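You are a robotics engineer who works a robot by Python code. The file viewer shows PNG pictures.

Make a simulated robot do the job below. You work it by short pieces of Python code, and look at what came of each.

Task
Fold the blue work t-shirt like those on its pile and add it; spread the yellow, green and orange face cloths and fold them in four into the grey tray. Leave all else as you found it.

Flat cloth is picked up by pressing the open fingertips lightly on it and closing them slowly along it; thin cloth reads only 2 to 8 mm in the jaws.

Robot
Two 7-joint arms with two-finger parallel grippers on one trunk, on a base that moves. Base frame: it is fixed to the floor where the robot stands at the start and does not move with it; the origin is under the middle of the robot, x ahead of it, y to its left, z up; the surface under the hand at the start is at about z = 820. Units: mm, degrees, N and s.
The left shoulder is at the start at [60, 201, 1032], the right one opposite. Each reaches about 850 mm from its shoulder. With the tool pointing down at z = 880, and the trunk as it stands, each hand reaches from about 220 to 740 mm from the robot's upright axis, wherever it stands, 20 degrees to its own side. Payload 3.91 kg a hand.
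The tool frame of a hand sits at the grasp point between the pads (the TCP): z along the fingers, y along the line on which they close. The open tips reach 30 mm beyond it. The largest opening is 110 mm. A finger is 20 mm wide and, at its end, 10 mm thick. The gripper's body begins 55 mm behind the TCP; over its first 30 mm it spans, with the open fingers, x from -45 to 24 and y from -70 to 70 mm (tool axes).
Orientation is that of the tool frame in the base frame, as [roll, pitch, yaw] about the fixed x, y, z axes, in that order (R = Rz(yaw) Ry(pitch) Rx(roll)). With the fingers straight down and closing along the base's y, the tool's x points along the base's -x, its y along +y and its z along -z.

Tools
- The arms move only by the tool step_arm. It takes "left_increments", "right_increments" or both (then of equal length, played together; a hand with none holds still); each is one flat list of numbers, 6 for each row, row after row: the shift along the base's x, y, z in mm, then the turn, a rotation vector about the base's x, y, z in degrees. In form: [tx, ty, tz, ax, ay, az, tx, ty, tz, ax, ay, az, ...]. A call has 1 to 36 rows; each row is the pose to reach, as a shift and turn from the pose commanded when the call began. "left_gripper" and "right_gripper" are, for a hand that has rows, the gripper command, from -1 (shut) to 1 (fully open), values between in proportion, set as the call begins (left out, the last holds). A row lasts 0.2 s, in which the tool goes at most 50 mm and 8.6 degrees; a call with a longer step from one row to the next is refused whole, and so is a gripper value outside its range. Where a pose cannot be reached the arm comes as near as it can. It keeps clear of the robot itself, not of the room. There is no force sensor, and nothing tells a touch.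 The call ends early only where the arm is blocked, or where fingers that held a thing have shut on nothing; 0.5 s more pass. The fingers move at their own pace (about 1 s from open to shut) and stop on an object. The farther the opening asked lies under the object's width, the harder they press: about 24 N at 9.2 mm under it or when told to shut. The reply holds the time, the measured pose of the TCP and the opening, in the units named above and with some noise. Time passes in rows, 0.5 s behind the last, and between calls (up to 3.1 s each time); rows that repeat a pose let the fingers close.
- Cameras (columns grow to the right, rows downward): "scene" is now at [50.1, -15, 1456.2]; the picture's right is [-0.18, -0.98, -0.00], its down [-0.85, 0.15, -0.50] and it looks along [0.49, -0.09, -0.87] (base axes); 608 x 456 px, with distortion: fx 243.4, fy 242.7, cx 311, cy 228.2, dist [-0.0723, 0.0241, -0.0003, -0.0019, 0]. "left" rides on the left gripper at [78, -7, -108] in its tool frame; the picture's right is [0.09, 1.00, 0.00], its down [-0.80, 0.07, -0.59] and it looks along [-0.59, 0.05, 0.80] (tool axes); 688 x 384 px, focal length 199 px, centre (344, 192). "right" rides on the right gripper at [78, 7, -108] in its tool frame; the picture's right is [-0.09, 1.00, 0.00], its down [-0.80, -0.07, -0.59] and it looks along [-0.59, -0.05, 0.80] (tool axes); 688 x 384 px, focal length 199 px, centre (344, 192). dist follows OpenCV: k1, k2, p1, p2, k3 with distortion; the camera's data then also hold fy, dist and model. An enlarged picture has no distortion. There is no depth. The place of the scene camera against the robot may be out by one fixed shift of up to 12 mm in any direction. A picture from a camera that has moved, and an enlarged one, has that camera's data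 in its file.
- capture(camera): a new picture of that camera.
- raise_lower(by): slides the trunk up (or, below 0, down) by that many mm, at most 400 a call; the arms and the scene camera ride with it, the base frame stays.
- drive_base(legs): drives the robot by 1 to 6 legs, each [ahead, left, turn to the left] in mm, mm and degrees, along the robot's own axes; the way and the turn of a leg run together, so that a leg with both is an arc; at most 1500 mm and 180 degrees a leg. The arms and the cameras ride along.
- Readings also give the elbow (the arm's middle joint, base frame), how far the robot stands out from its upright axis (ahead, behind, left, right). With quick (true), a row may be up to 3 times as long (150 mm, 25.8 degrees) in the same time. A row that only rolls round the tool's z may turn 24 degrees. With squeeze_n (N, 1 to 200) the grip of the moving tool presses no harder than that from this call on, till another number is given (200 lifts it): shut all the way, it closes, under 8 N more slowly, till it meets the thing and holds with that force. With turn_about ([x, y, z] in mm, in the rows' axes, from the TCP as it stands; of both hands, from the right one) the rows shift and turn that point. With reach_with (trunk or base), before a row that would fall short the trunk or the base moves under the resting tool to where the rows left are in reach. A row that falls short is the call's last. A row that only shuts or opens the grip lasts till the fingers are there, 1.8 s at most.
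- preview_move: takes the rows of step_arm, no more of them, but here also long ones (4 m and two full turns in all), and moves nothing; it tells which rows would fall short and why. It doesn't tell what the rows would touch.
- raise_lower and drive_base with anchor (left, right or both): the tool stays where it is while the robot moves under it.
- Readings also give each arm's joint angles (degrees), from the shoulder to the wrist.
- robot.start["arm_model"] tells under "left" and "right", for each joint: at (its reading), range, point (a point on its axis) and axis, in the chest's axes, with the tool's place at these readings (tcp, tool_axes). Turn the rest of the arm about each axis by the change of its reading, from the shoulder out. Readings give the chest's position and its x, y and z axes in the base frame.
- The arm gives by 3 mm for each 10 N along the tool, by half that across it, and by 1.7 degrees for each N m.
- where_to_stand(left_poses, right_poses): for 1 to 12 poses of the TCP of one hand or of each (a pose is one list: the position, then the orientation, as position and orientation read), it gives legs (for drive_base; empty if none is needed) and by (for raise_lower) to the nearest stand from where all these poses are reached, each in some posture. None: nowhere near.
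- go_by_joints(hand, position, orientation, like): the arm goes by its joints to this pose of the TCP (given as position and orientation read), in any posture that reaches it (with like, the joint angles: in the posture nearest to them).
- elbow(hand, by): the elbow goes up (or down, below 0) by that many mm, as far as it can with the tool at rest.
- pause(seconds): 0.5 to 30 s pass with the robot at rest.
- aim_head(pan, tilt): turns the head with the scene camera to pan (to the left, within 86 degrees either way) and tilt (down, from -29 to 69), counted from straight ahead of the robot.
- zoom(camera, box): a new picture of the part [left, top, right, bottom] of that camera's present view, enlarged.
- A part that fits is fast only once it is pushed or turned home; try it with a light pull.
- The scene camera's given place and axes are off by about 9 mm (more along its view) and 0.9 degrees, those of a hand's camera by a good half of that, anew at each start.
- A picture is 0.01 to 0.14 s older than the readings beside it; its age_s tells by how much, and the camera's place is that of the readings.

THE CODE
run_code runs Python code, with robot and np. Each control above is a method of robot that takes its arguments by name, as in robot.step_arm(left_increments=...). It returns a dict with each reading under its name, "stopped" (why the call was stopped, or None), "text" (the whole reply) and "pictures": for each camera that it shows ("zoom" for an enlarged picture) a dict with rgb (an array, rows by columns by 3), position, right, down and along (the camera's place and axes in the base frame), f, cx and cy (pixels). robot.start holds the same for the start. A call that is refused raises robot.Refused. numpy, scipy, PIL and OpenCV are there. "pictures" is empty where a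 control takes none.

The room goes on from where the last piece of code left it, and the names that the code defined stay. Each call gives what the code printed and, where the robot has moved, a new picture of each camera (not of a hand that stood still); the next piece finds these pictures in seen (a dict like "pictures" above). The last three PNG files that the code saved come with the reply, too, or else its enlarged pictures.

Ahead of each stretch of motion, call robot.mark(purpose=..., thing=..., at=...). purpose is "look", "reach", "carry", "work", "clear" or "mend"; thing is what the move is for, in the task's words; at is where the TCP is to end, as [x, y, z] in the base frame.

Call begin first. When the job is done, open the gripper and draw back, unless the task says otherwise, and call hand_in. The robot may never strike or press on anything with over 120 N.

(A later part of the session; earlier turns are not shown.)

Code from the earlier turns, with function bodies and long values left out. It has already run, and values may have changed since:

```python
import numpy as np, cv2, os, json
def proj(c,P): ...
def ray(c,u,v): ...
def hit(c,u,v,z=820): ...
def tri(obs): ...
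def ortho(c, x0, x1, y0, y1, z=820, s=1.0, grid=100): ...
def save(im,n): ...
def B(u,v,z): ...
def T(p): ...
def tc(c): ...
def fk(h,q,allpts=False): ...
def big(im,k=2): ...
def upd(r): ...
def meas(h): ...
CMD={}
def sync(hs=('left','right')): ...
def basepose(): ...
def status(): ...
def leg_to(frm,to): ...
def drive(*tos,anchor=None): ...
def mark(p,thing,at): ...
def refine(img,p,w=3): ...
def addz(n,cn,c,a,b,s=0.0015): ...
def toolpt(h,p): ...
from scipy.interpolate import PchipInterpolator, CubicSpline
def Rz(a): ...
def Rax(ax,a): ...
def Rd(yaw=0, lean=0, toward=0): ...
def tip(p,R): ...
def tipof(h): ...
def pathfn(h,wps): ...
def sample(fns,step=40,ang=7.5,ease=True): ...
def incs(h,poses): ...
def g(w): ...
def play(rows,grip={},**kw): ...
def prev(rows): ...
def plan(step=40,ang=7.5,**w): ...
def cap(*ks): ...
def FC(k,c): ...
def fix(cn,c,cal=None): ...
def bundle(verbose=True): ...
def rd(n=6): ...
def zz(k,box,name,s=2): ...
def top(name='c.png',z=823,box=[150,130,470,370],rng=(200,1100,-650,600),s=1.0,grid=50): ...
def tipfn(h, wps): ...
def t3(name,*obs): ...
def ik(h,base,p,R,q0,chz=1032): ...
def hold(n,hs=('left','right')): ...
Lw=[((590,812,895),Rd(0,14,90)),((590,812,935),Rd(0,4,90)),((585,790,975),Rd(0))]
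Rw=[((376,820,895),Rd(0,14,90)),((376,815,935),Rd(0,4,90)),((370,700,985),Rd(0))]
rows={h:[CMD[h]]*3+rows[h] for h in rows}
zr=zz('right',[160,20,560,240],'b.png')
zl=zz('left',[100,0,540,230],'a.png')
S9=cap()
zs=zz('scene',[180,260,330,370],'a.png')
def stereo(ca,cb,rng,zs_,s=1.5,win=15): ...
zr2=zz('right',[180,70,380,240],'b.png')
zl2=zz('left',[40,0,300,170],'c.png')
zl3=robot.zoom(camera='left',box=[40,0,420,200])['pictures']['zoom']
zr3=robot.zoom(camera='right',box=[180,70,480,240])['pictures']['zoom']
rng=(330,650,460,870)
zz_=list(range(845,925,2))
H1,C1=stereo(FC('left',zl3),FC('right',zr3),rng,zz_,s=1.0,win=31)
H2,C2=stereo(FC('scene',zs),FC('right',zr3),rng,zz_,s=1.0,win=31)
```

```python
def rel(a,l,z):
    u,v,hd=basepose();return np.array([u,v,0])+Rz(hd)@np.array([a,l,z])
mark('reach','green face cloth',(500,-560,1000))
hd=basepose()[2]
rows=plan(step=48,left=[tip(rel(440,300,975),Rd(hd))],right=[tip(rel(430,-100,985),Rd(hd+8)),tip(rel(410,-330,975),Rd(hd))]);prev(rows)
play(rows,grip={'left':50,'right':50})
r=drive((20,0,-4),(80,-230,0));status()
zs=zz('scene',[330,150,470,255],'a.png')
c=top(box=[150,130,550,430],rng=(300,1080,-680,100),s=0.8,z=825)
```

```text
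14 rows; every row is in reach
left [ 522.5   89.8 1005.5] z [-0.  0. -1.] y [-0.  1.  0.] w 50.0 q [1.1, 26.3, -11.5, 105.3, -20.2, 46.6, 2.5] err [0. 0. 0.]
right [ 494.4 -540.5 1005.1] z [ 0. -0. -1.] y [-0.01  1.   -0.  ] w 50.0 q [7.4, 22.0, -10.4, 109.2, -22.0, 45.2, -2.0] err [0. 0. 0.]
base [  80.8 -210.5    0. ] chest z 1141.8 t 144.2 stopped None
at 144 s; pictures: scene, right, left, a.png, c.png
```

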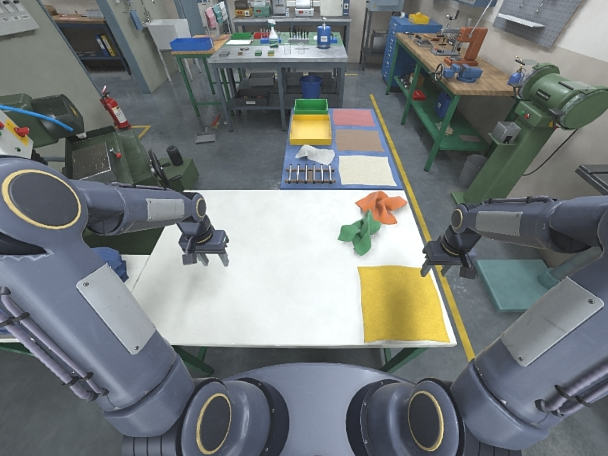

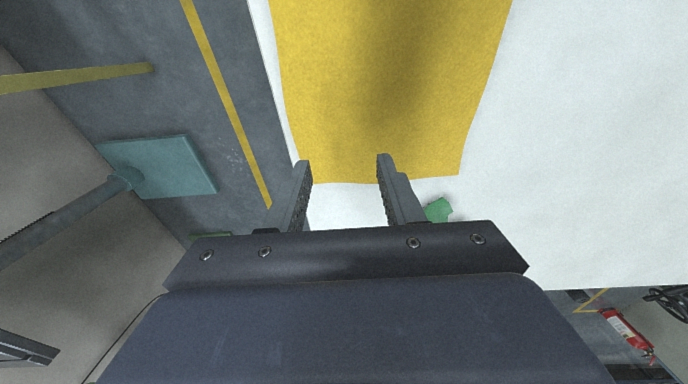

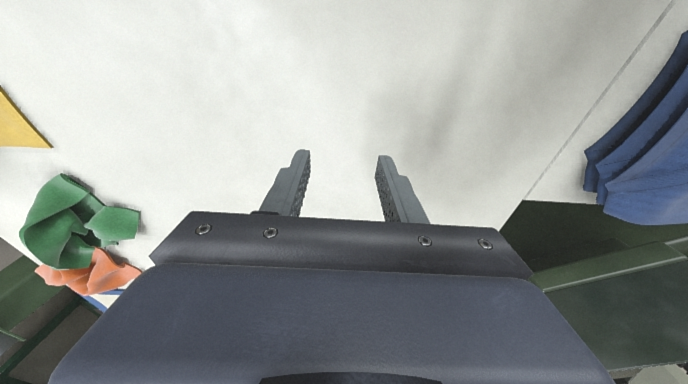

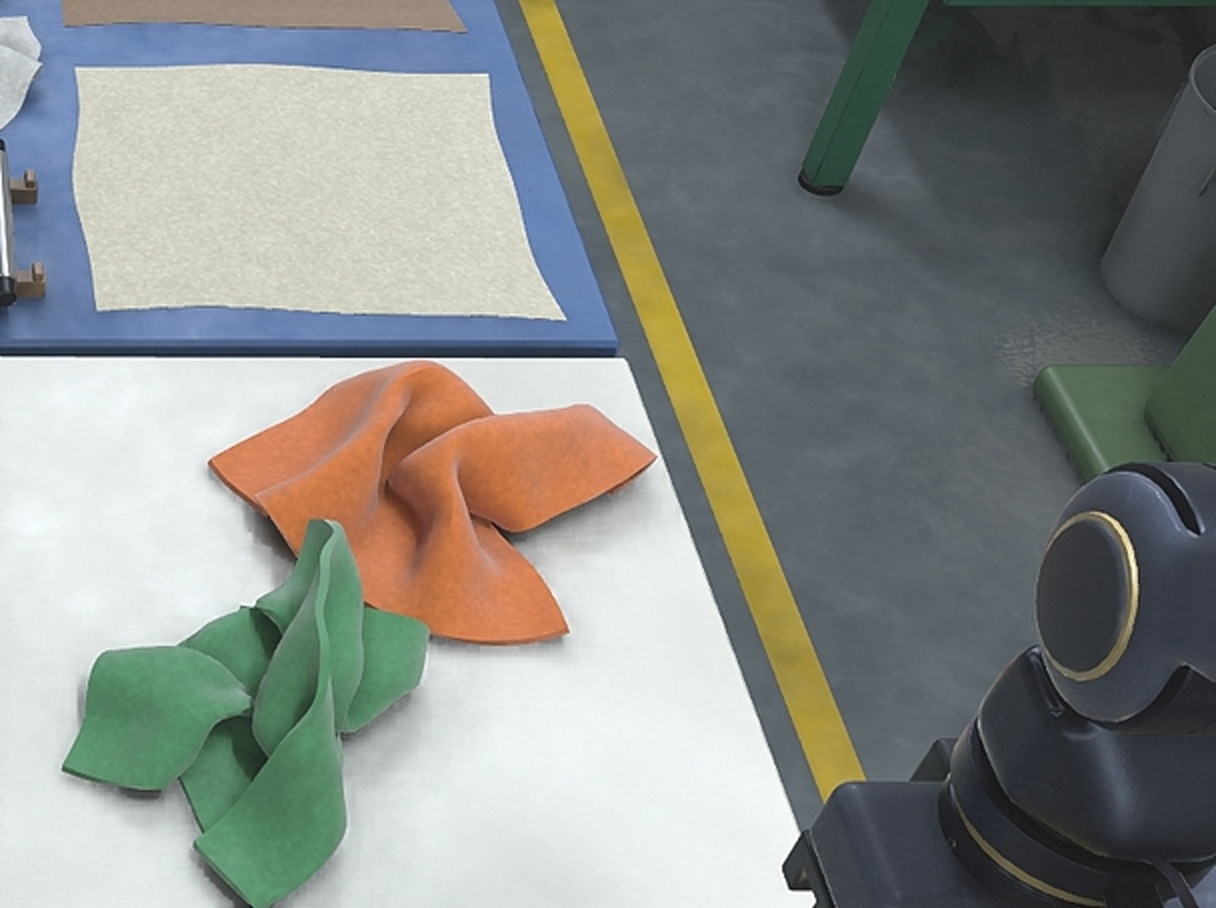

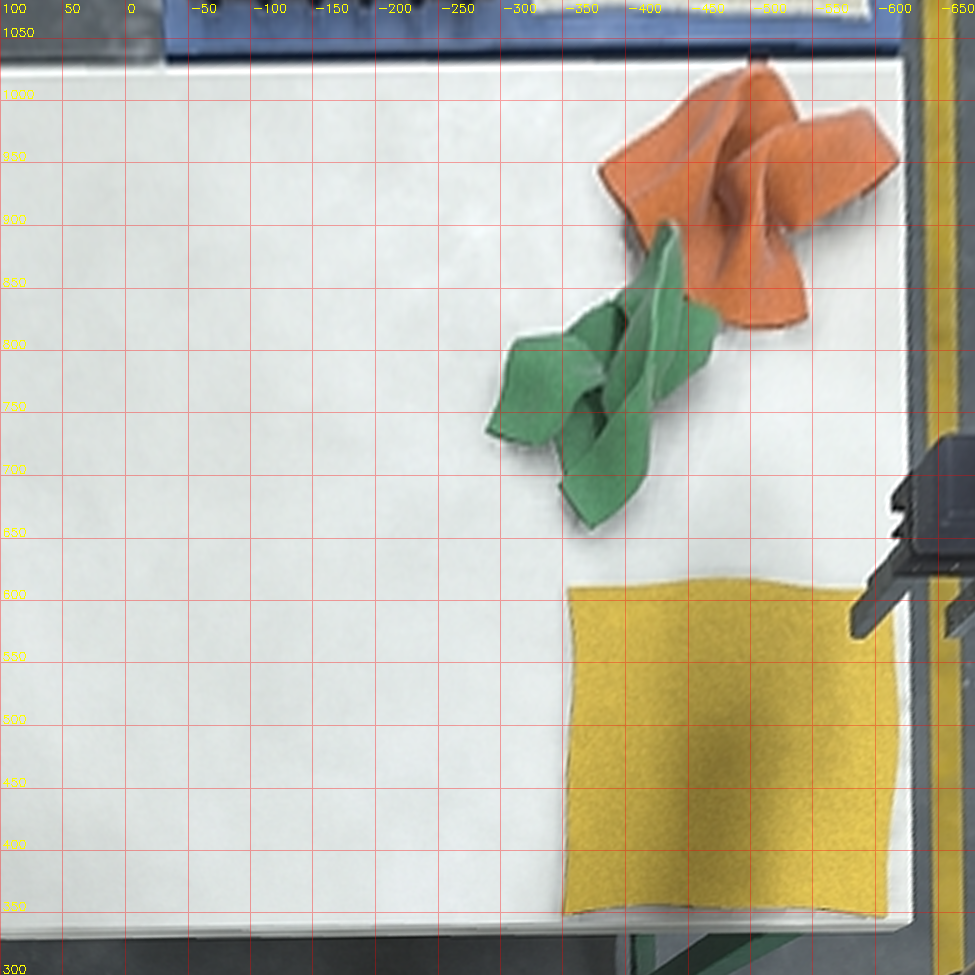

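```python
zs=zz('scene',[325,200,400,262],'a.png');zl=zz('left',[10,165,160,300],'b.png');zl4=zz('left',[560,0,688,240],'c.png')
```

```text
at 144 s; pictures: a.png, b.png, c.png
```

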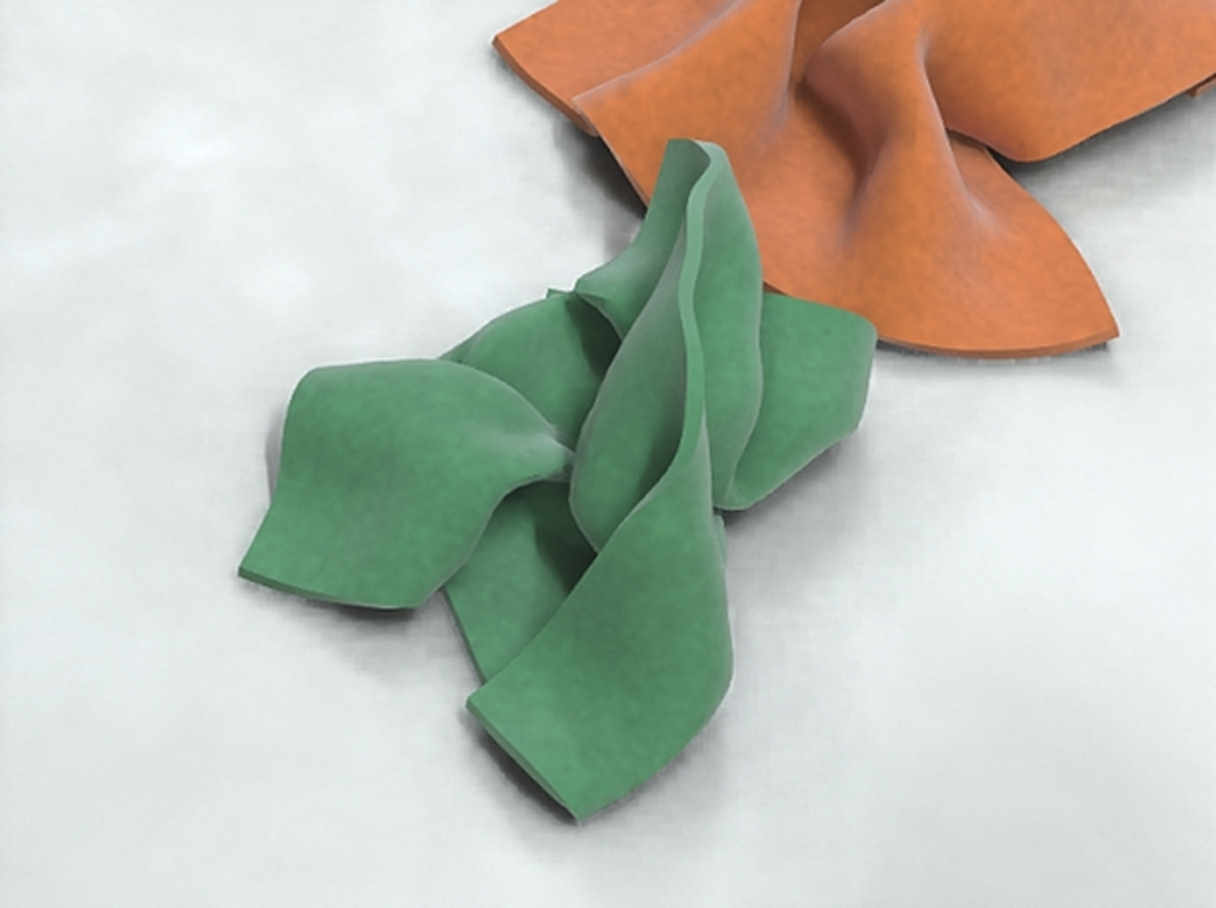

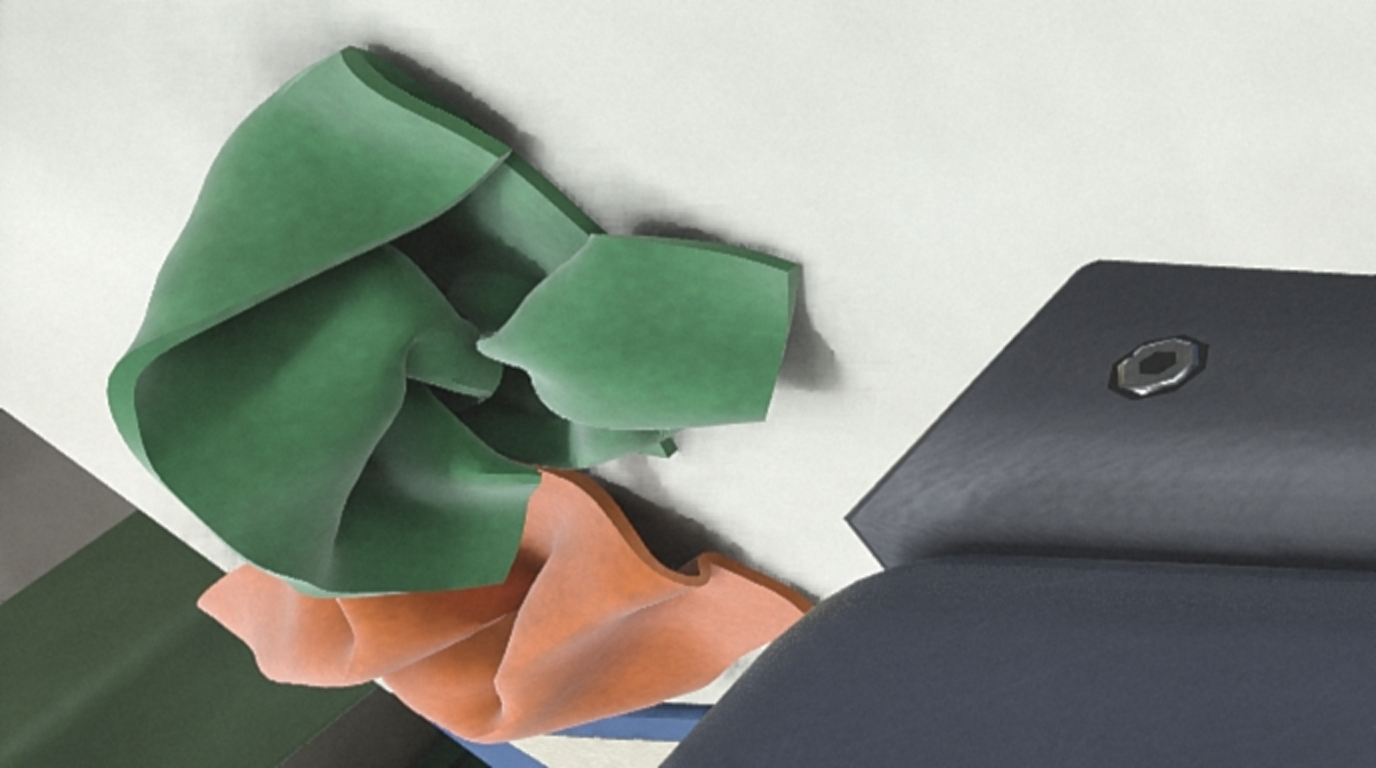

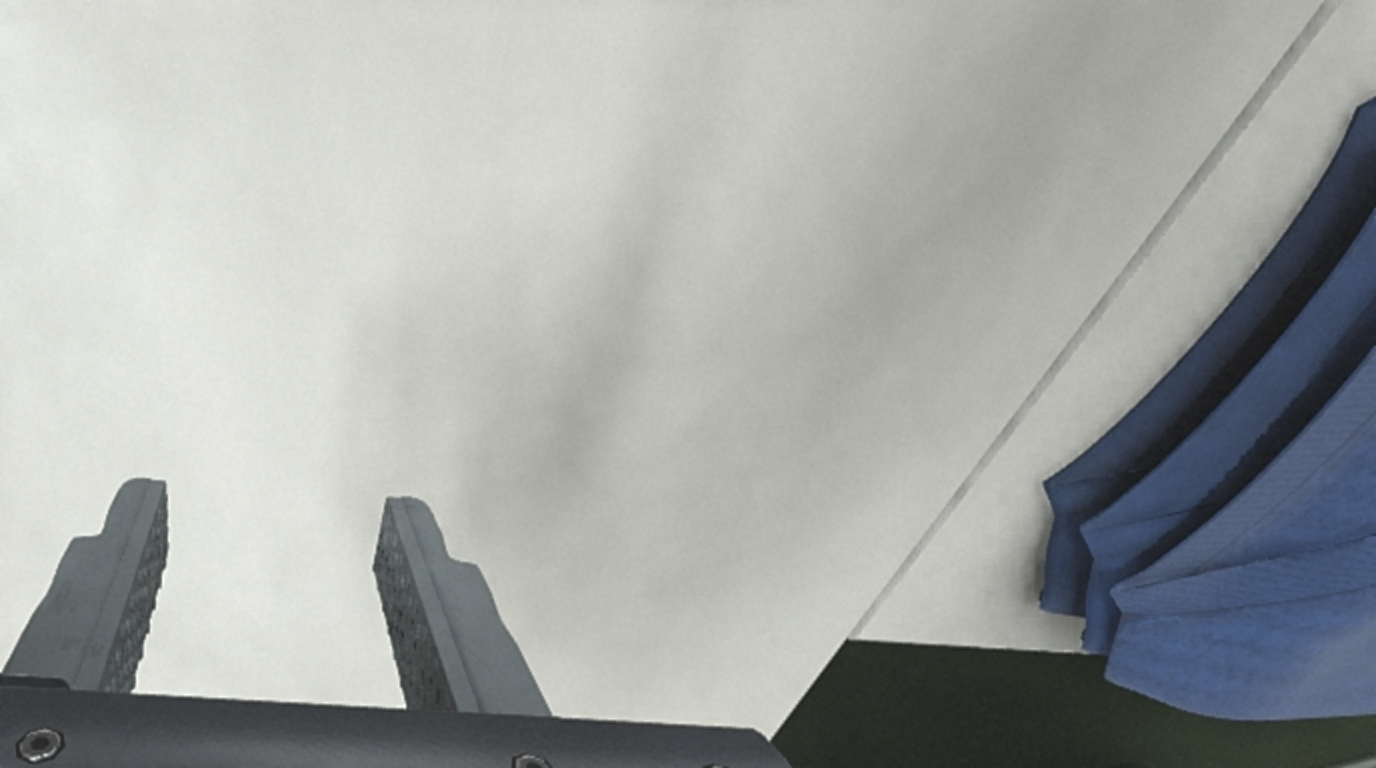

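```python
t3('A',('scene',zs,240,570),('left',zl,797,267))
t3('A edge fold',('scene',zs,420,605),('left',zl,593,237))
t3('A other edge',('scene',zs,305,374),('left',zl,767,420))
t3('A petal root',('scene',zs,570,455),('left',zl,478,345))
t3('B',('scene',zs,468,700),('left',zl,510,151))
t3('B fold',('scene',zs,580,815),('left',zl,346,50))
t3('B edge2',('scene',zs,668,470),('left',zl,150,355))
t3('top',('scene',zs,668,141),('left',zl,505,582))
t3('C?',('scene',zs,577,280),('left',zl,540,475))
t3('D?',('scene',zs,549,292),('left',zl,672,447))
save(ortho(FC('scene',zs),630,860,-480,-260,z=838,s=.3,grid=20),'a.png');save(ortho(FC('left',zl),630,860,-480,-260,z=838,s=.3,grid=20),'b.png')
```

```text
A [ 740. -291.  816.] [0.7 0.7]
A edge fold [ 722. -338.  826.] [0.3 0.3]
A other edge [ 794. -310.  838.] [0.2 0.2]
A petal root [ 760. -380.  843.] [1.7 1.7]
B [ 692. -348.  822.] [1.2 1.2]
B fold [ 658. -374.  821.] [0.5 0.5]
B edge2 [ 718. -393.  888.] [1.1 1.1]
top [ 863. -417.  862.] [0.4 0.4]
C? [ 817. -387.  851.] [1.9 1.9]
D? [ 843. -387.  816.] [2.1 2.1]
at 144 s; pictures: a.png, b.png
```

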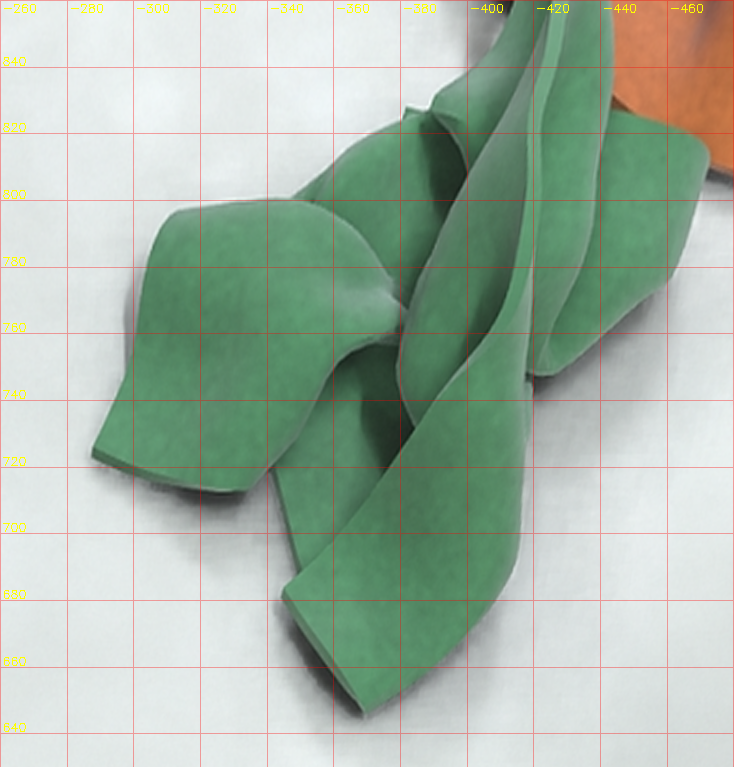

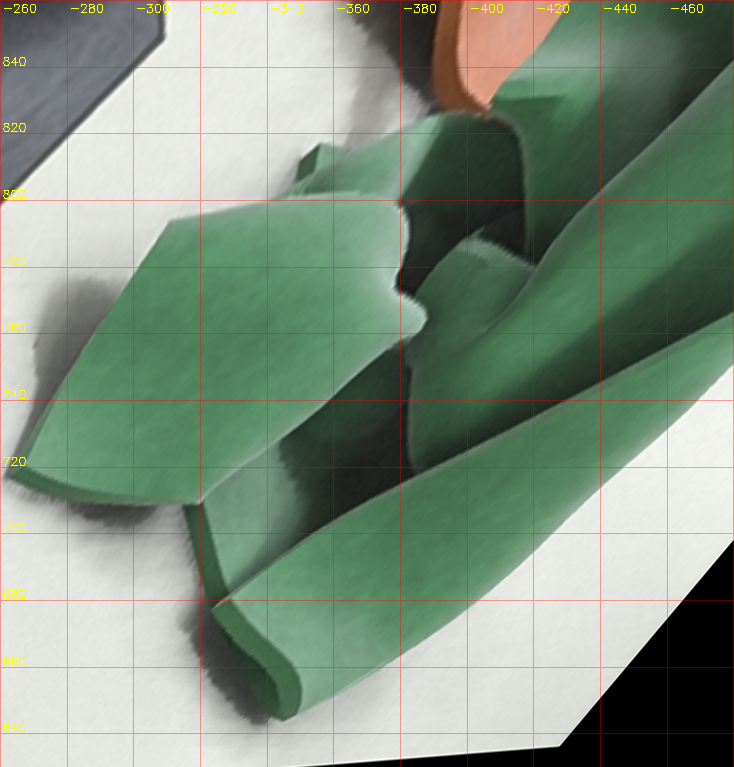

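```python
def curve3(ka,ca,pa,kb,cb,pb):
    A=FC(ka,ca);Bc=FC(kb,cb);pb=np.array(pb,float);s=np.r_[0,np.cumsum(np.linalg.norm(np.diff(pb,axis=0),axis=1))]
    q=PchipInterpolator(s,pb)(np.linspace(0,s[-1],300));out=[]
    for a,b in pa:
        res=[tri([(A,a/2,b/2),(Bc,x/2,y/2)]) for x,y in q];i=int(np.argmin([r[1][0] for r in res]));out.append(res[i][0]);print((a,b),res[i][0].round(0),round(res[i][1][0],1))
    out=np.array(out);print('arc',np.r_[0,np.cumsum(np.linalg.norm(np.diff(out,axis=0),axis=1))].round(0));return out
E=curve3('scene',zs,[(468,700),(540,625),(600,550),(668,470),(694,410),(693,350),(686,290),(692,220),(712,160),(668,141)],'left',zl,[(510,151),(390,243),(260,303),(150,355),(122,395),(135,445),(190,510),(260,570),(320,593),(505,582)])
```

```text
(468, 700) [ 692. -348.  825.] 0.2
(540, 625) [ 707. -367.  838.] 0.0
(600, 550) [ 713. -379.  863.] 0.1
(668, 470) [ 718. -393.  891.] 0.0
(694, 410) [ 732. -400.  897.] 0.2
(693, 350) [ 749. -401.  902.] 0.0
(686, 290) [ 769. -402.  903.] 0.1
(692, 220) [ 795. -407.  902.] 0.0
(712, 160) [ 832. -420.  887.] 0.0
(668, 141) [ 863. -417.  862.] 0.4
arc [  0.  28.  56.  87. 105. 122. 142. 169. 211. 251.]
at 144 s; pictures: none, as the robot has not moved
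```

```python
RR=Rd(0)
mark('reach','green face cloth',(752,-403,965))
rows=plan(step=45,right=[tip((660,-440,975),RR),tip((752,-403,935),RR)]);prev(rows)
play(rows,grip={'right':44});status()
zr=zz('right',[214,60,474,230],'a.png');zs2=zz('scene',[325,180,410,262],'b.png',1)
```

```text
8 rows; every row is in reach
left [ 522.2   90.5 1005.4] z [ 0. -0. -1.] y [-0.  1. -0.] w 50.0 q [1.1, 26.1, -11.5, 105.5, -20.2, 46.5, 2.5] err [-0.3  0.7 -0.1]
right [ 751.6 -402.   964.7] z [-0. -0. -1.] y [-0.01  1.   -0.  ] w 44.0 q [-3.3, 67.2, -5.0, 42.8, -16.4, 71.4, 6.6] err [-0.4  1.  -0.3]
base [  80.7 -210.6    0. ] chest z 1141.9 t 146.2 stopped None
at 146 s; pictures: scene, right, a.png, b.png
```

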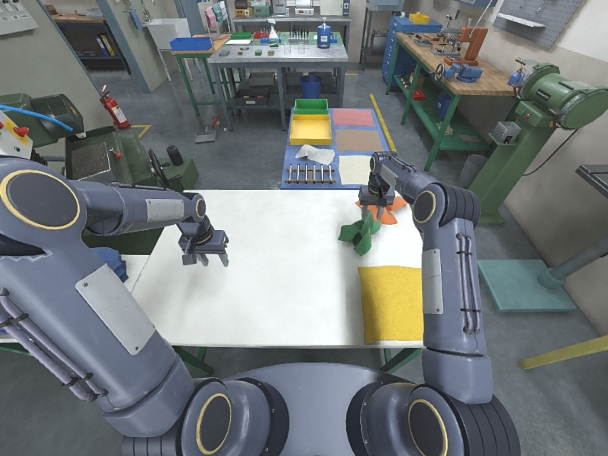

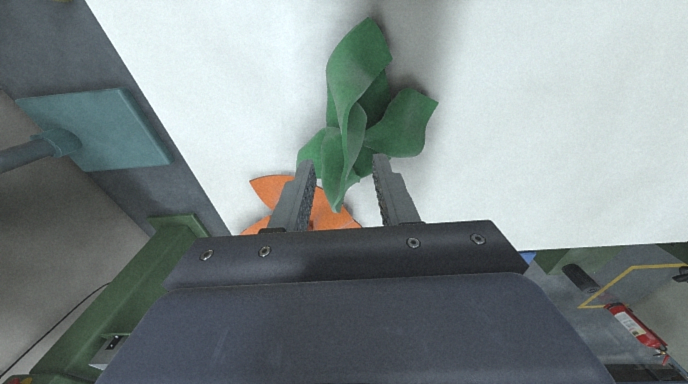

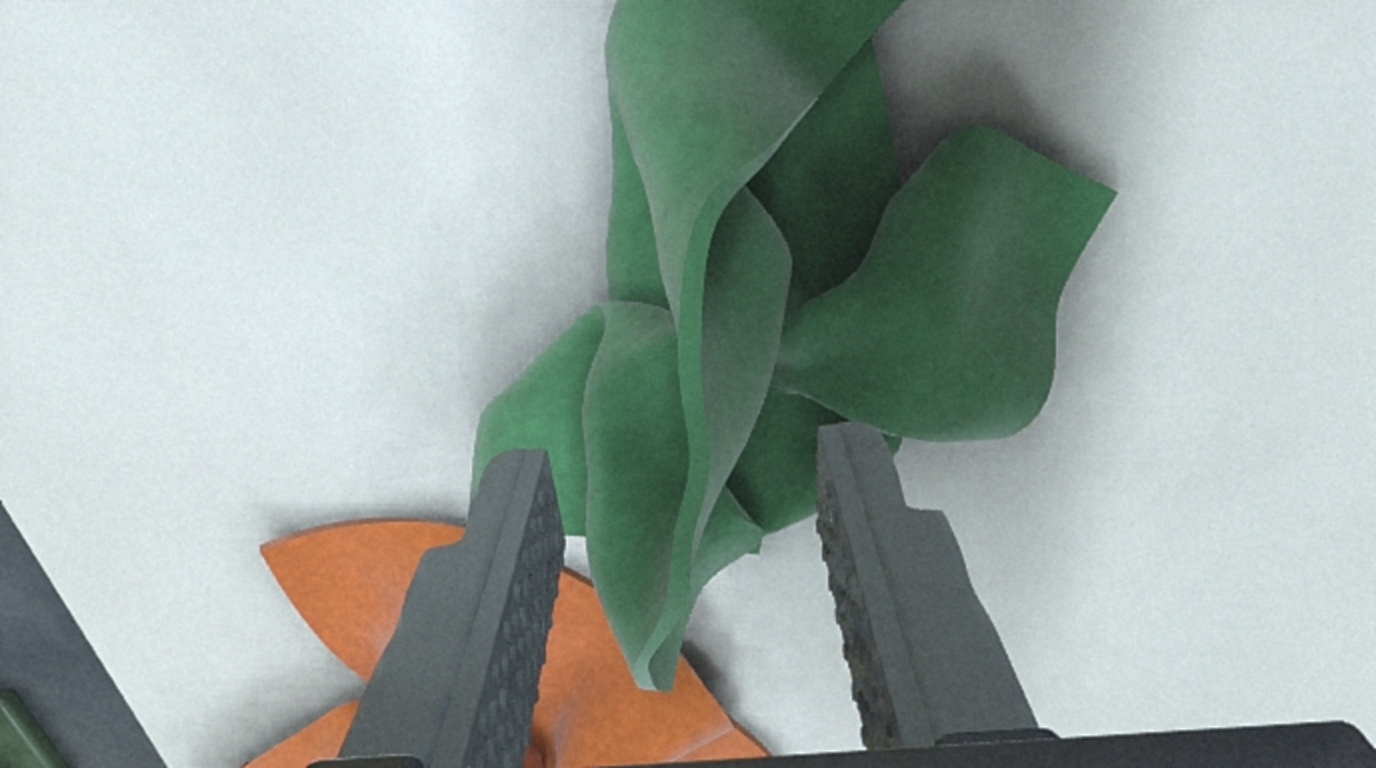

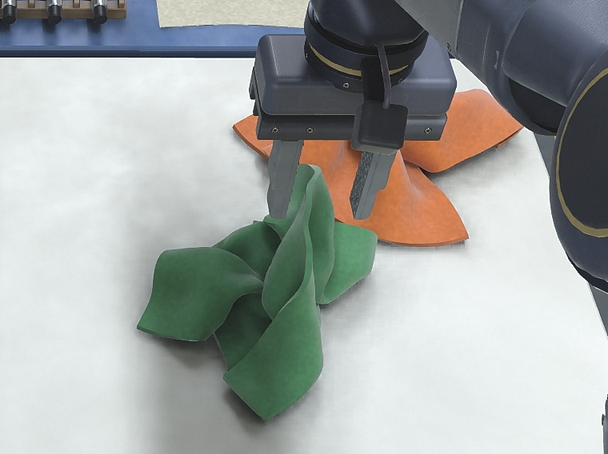

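```python
mark('reach','green face cloth',(752,-402,913))
play(plan(step=25,right=[tip((752,-402,883),RR)]))
play(hold(1,['right']),grip={'right':0},squeeze_n=20);status()
mark('carry','green face cloth',(600,-250,1170))
rows=plan(step=42,right=[tip((735,-392,960),RR),tip((680,-340,1090),RR),tip((600,-250,1140),RR)]);prev(rows)
play(rows);status()
zs=zz('scene',[260,130,420,290],'a.png');zl=zz('left',[0,60,300,330],'b.png')
```

```text
left [ 522.3   90.5 1005.3] z [ 0. -0. -1.] y [-0.  1. -0.] w 50.0 q [1.1, 26.2, -11.5, 105.4, -20.2, 46.5, 2.5] err [-0.2  0.7 -0.2]
right [ 752.3 -400.9  913.1] z [ 0. -0. -1.] y [-0.01  1.   -0.  ] w 3.3 q [-1.9, 71.8, -5.4, 42.9, -16.6, 66.3, 6.9] err [0.3 1.1 0.1]
base [  80.8 -210.6    0. ] chest z 1141.8 t 149.3 stopped None
10 rows; every row is in reach
left [ 522.5   90.8 1005.2] z [ 0. -0. -1.] y [-0.  1. -0.] w 50.0 q [1.1, 26.3, -11.5, 105.3, -20.2, 46.5, 2.4] err [-0.   1.  -0.3]
right [ 599.9 -248.5 1169.9] z [ 0.   -0.01 -1.  ] y [-0.01  1.   -0.01] w 3.3 q [-29.5, 39.0, -4.1, 69.5, -15.8, 81.0, 29.6] err [-0.1  1.5 -0.1]
base [  80.8 -210.6    0. ] chest z 1141.8 t 151.7 stopped None
at 152 s; pictures: scene, right, a.png, b.png
```

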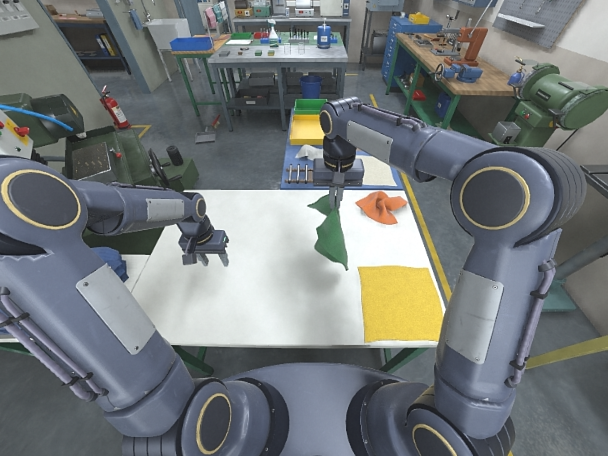

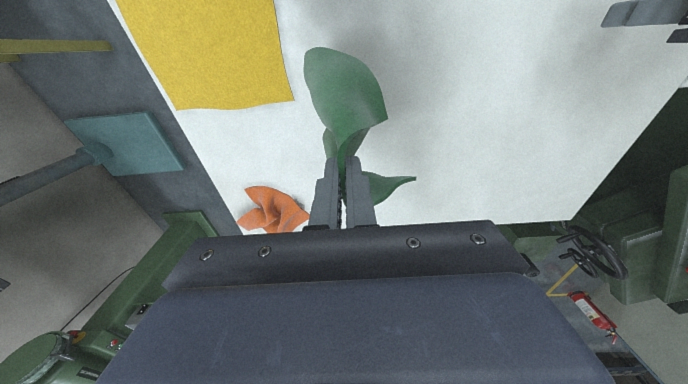

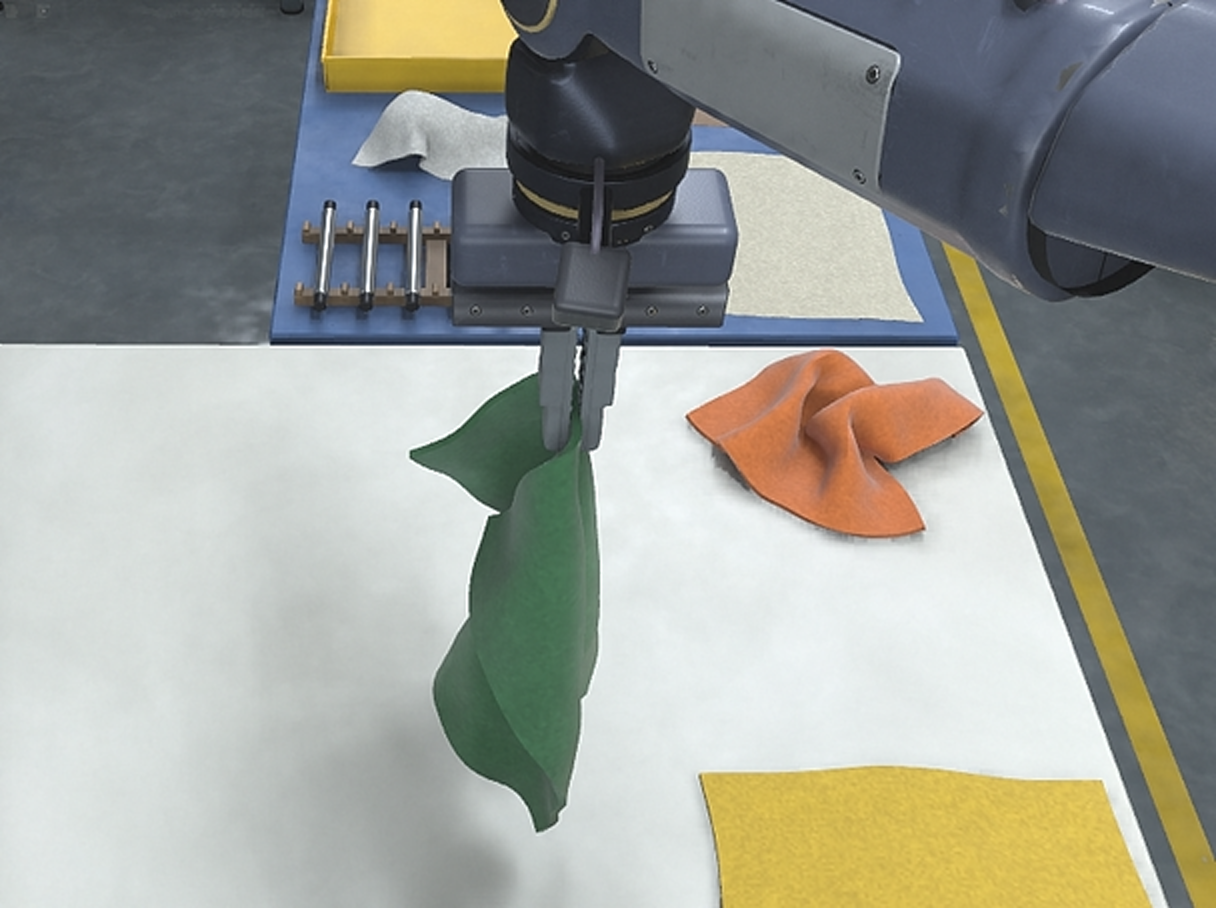

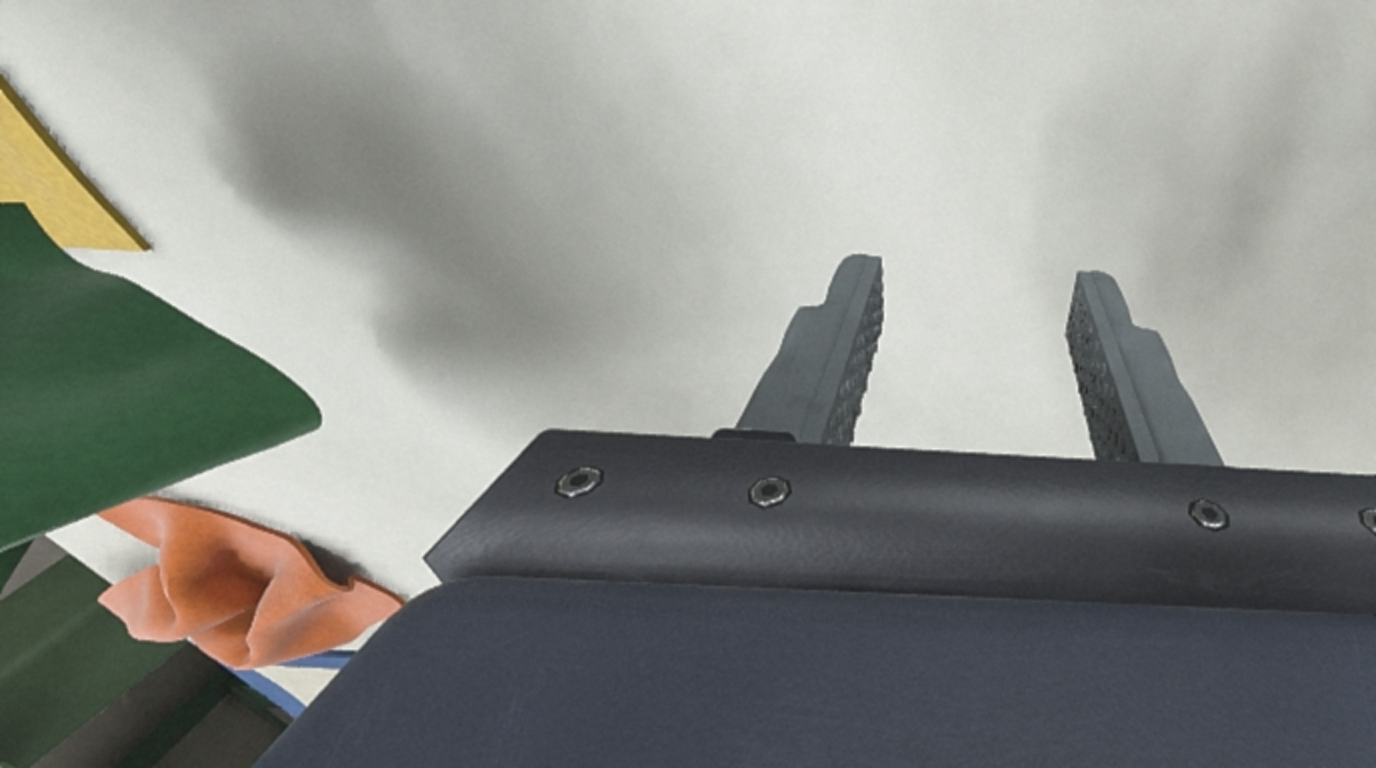

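```python
mark('work','green face cloth',(490,-50,860))
Rw=[tip((545,-20,1140),Rd(0,25,-90)),tip((490,225,1095),Rd(0,40,-90))]
rows=plan(step=42,right=Rw,left=[tip((440,250,985),Rd(0)),tip((340,330,985),Rd(0))]);prev(rows)
play(rows);status()
zs=zz('scene',[130,150,330,330],'a.png')
```

```text
13 rows; every row is in reach
left [ 340.2  330.3 1014.9] z [-0. -0. -1.] y [-0.  1.  0.] w 50.0 q [39.7, 12.4, -18.6, 105.0, -9.3, 46.5, -51.8] err [ 0.2  0.3 -0.1]
right [ 490.2  206.9 1117.8] z [-0.    0.64 -0.77] y [0.   0.77 0.64] w 3.3 q [-52.1, 74.1, 9.6, 41.5, 3.4, 48.4, 51.6] err [ 0.2  1.2 -0.2]
base [  80.8 -210.6    0. ] chest z 1141.8 t 155.8 stopped None
at 156 s; pictures: scene, right, left, a.png
```

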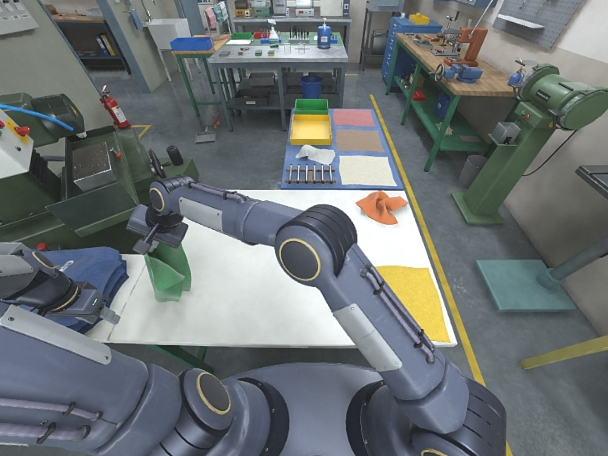

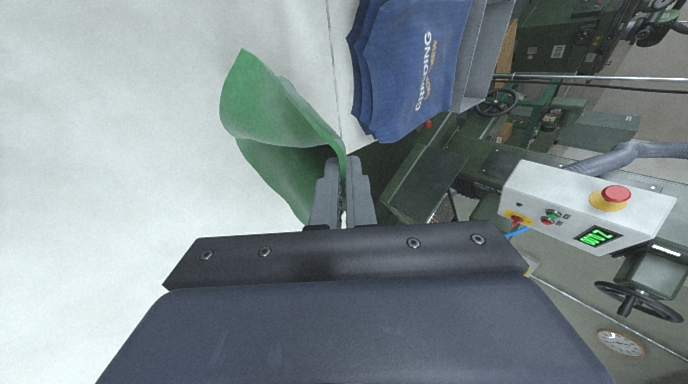

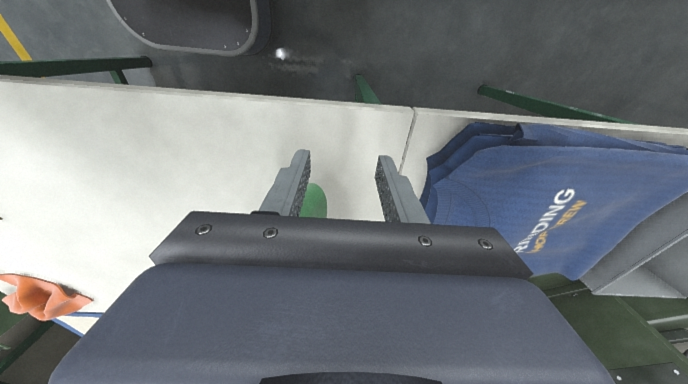

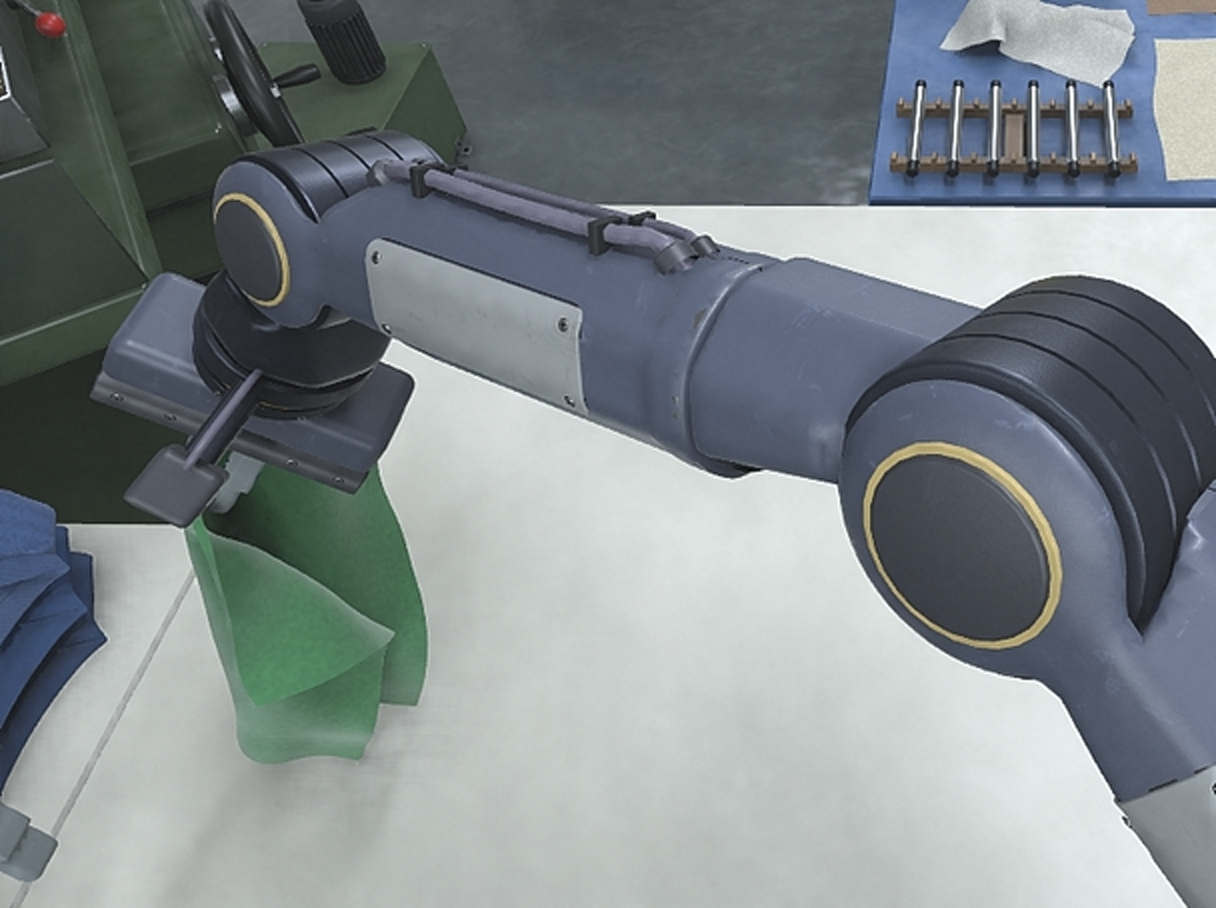

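```python
Rw=[((490,195,1058),Rd(0,40,-90)),((490,120,1000),Rd(0,42,-90)),((490,45,935),Rd(0,46,-90)),((490,-15,870),Rd(0,50,-90))]
rows=plan(step=26,right=tipfn('right',Rw));prev(rows)
play(rows);status()
zs=zz('scene',[150,220,330,355],'a.png');zr=zz('right',[250,0,620,240],'b.png')
```

```text
14 rows; every row is in reach
left [ 340.2  330.3 1015. ] z [-0.  0. -1.] y [-0.  1.  0.] w 50.0 q [39.9, 12.6, -18.6, 104.9, -9.1, 46.5, -52.1] err [0.2 0.3 0. ]
right [489.6 -37.7 889.6] z [-0.    0.77 -0.64] y [0.   0.64 0.77] w 3.3 q [-0.1, 76.0, 31.1, 99.1, -5.4, 2.8, 12.8] err [-0.4  0.3  0.3]
base [  80.8 -210.6    0. ] chest z 1141.9 t 162.2 stopped None
at 162 s; pictures: scene, right, a.png, b.png
```

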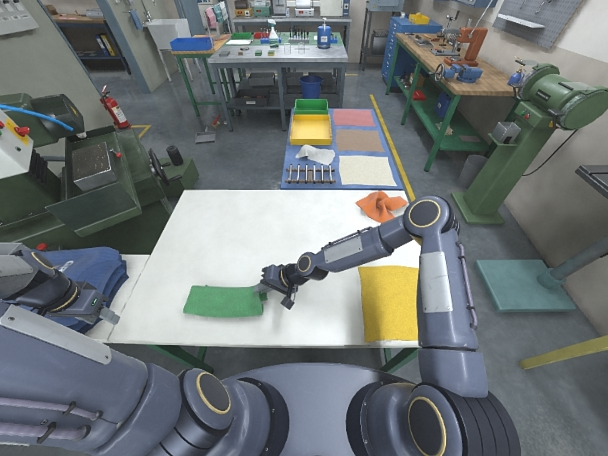

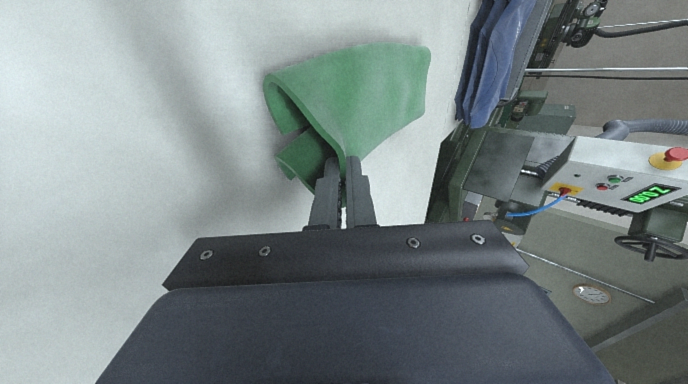

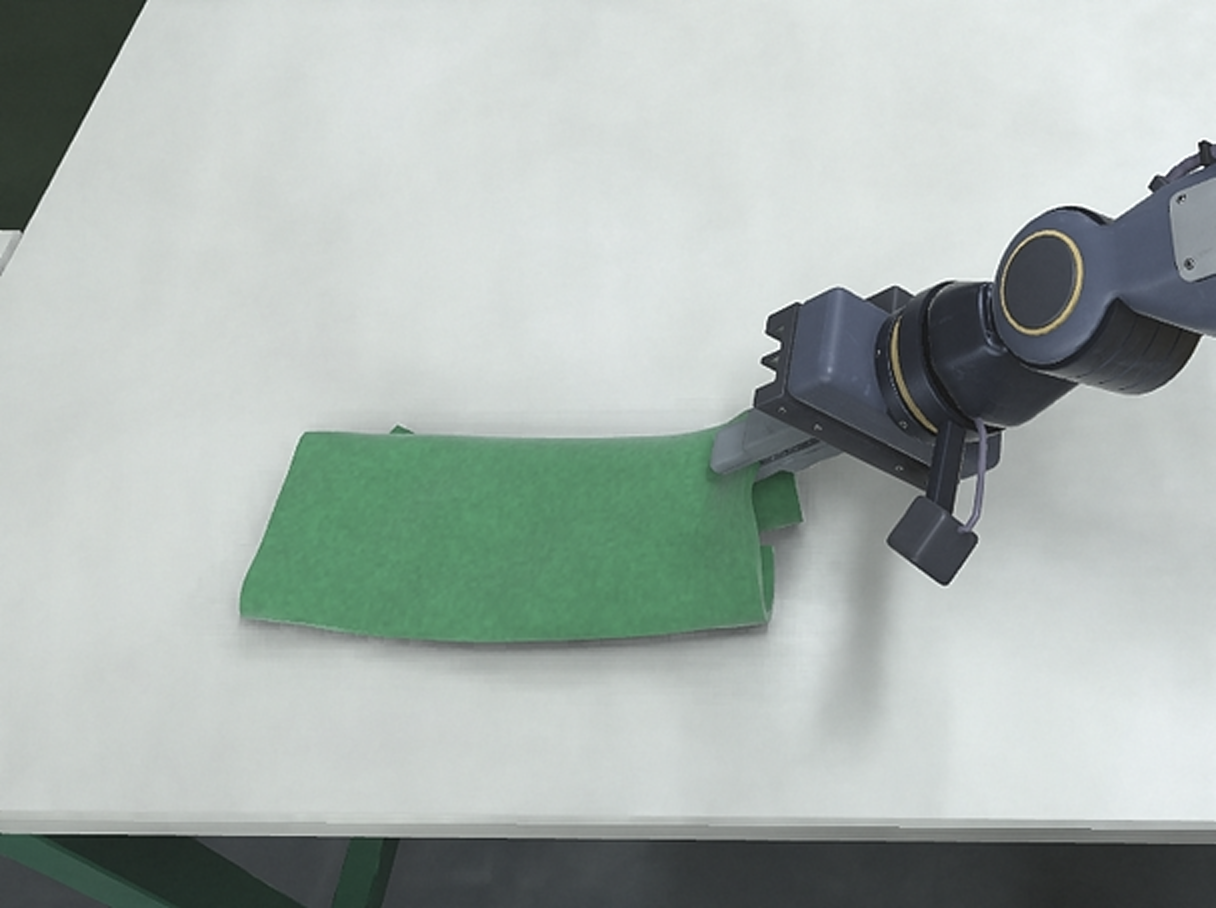

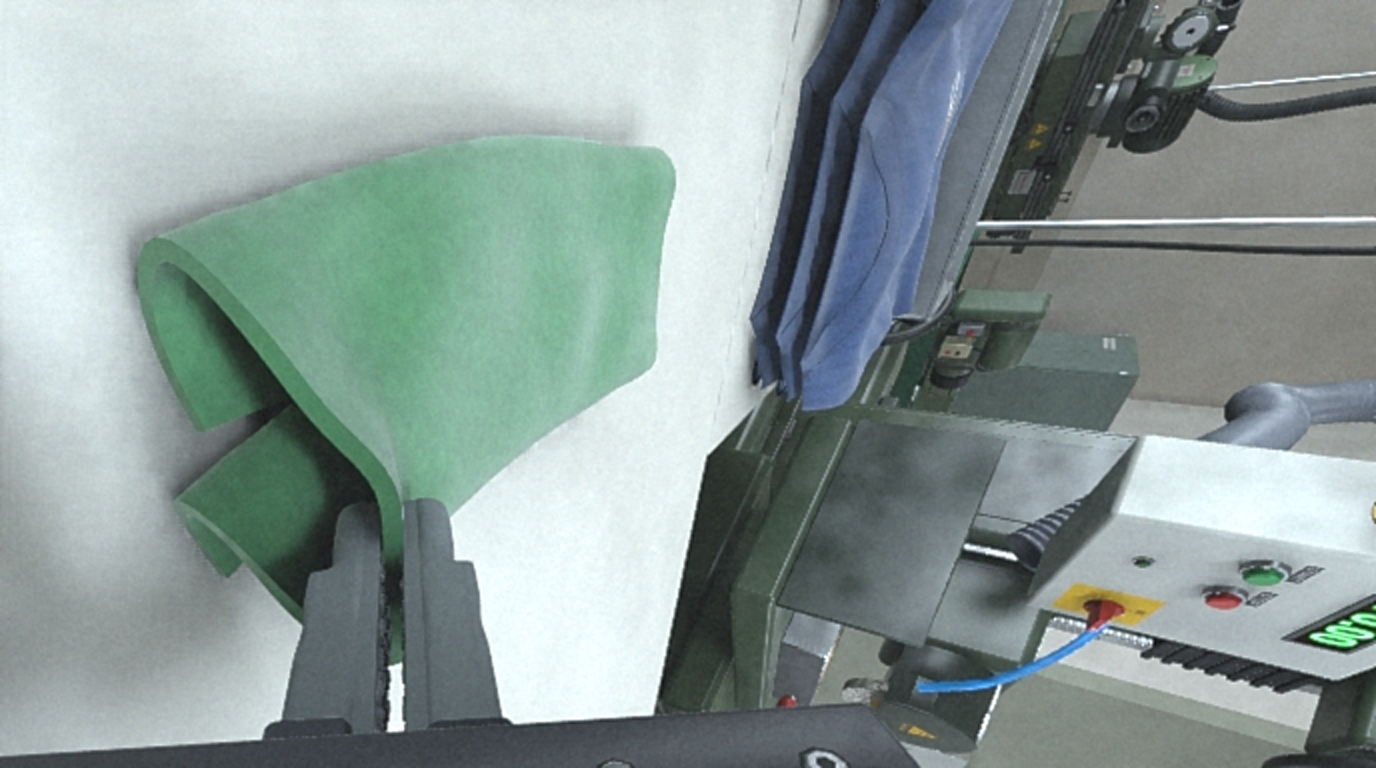

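```python
mark('mend','green face cloth',(490,60,1140))
Rw=[((490,20,950),Rd(0,30,-90)),((490,55,1040),Rd(0,10,-90)),((490,60,1110),Rd(0))]
rows=plan(step=36,right=tipfn('right',Rw));prev(rows)
play(rows);status()
zs=zz('scene',[140,170,320,330],'a.png');zr=zz('right',[200,0,500,240],'b.png')
```

```text
9 rows; every row is in reach
left [ 340.2  330.3 1014.9] z [-0.  0. -1.] y [-0.  1.  0.] w 50.0 q [39.8, 12.5, -18.6, 105.0, -9.3, 46.3, -51.8] err [ 0.2  0.3 -0.1]
right [ 489.5   61.  1139.7] z [ 0.  0. -1.] y [0. 1. 0.] w 3.3 q [-57.7, 69.1, -5.5, 37.8, -6.2, 89.6, 56.0] err [-0.5  1.  -0.3]
base [  80.7 -210.6    0. ] chest z 1142.5 t 165.1 stopped None
at 166 s; pictures: scene, right, a.png, b.png
```

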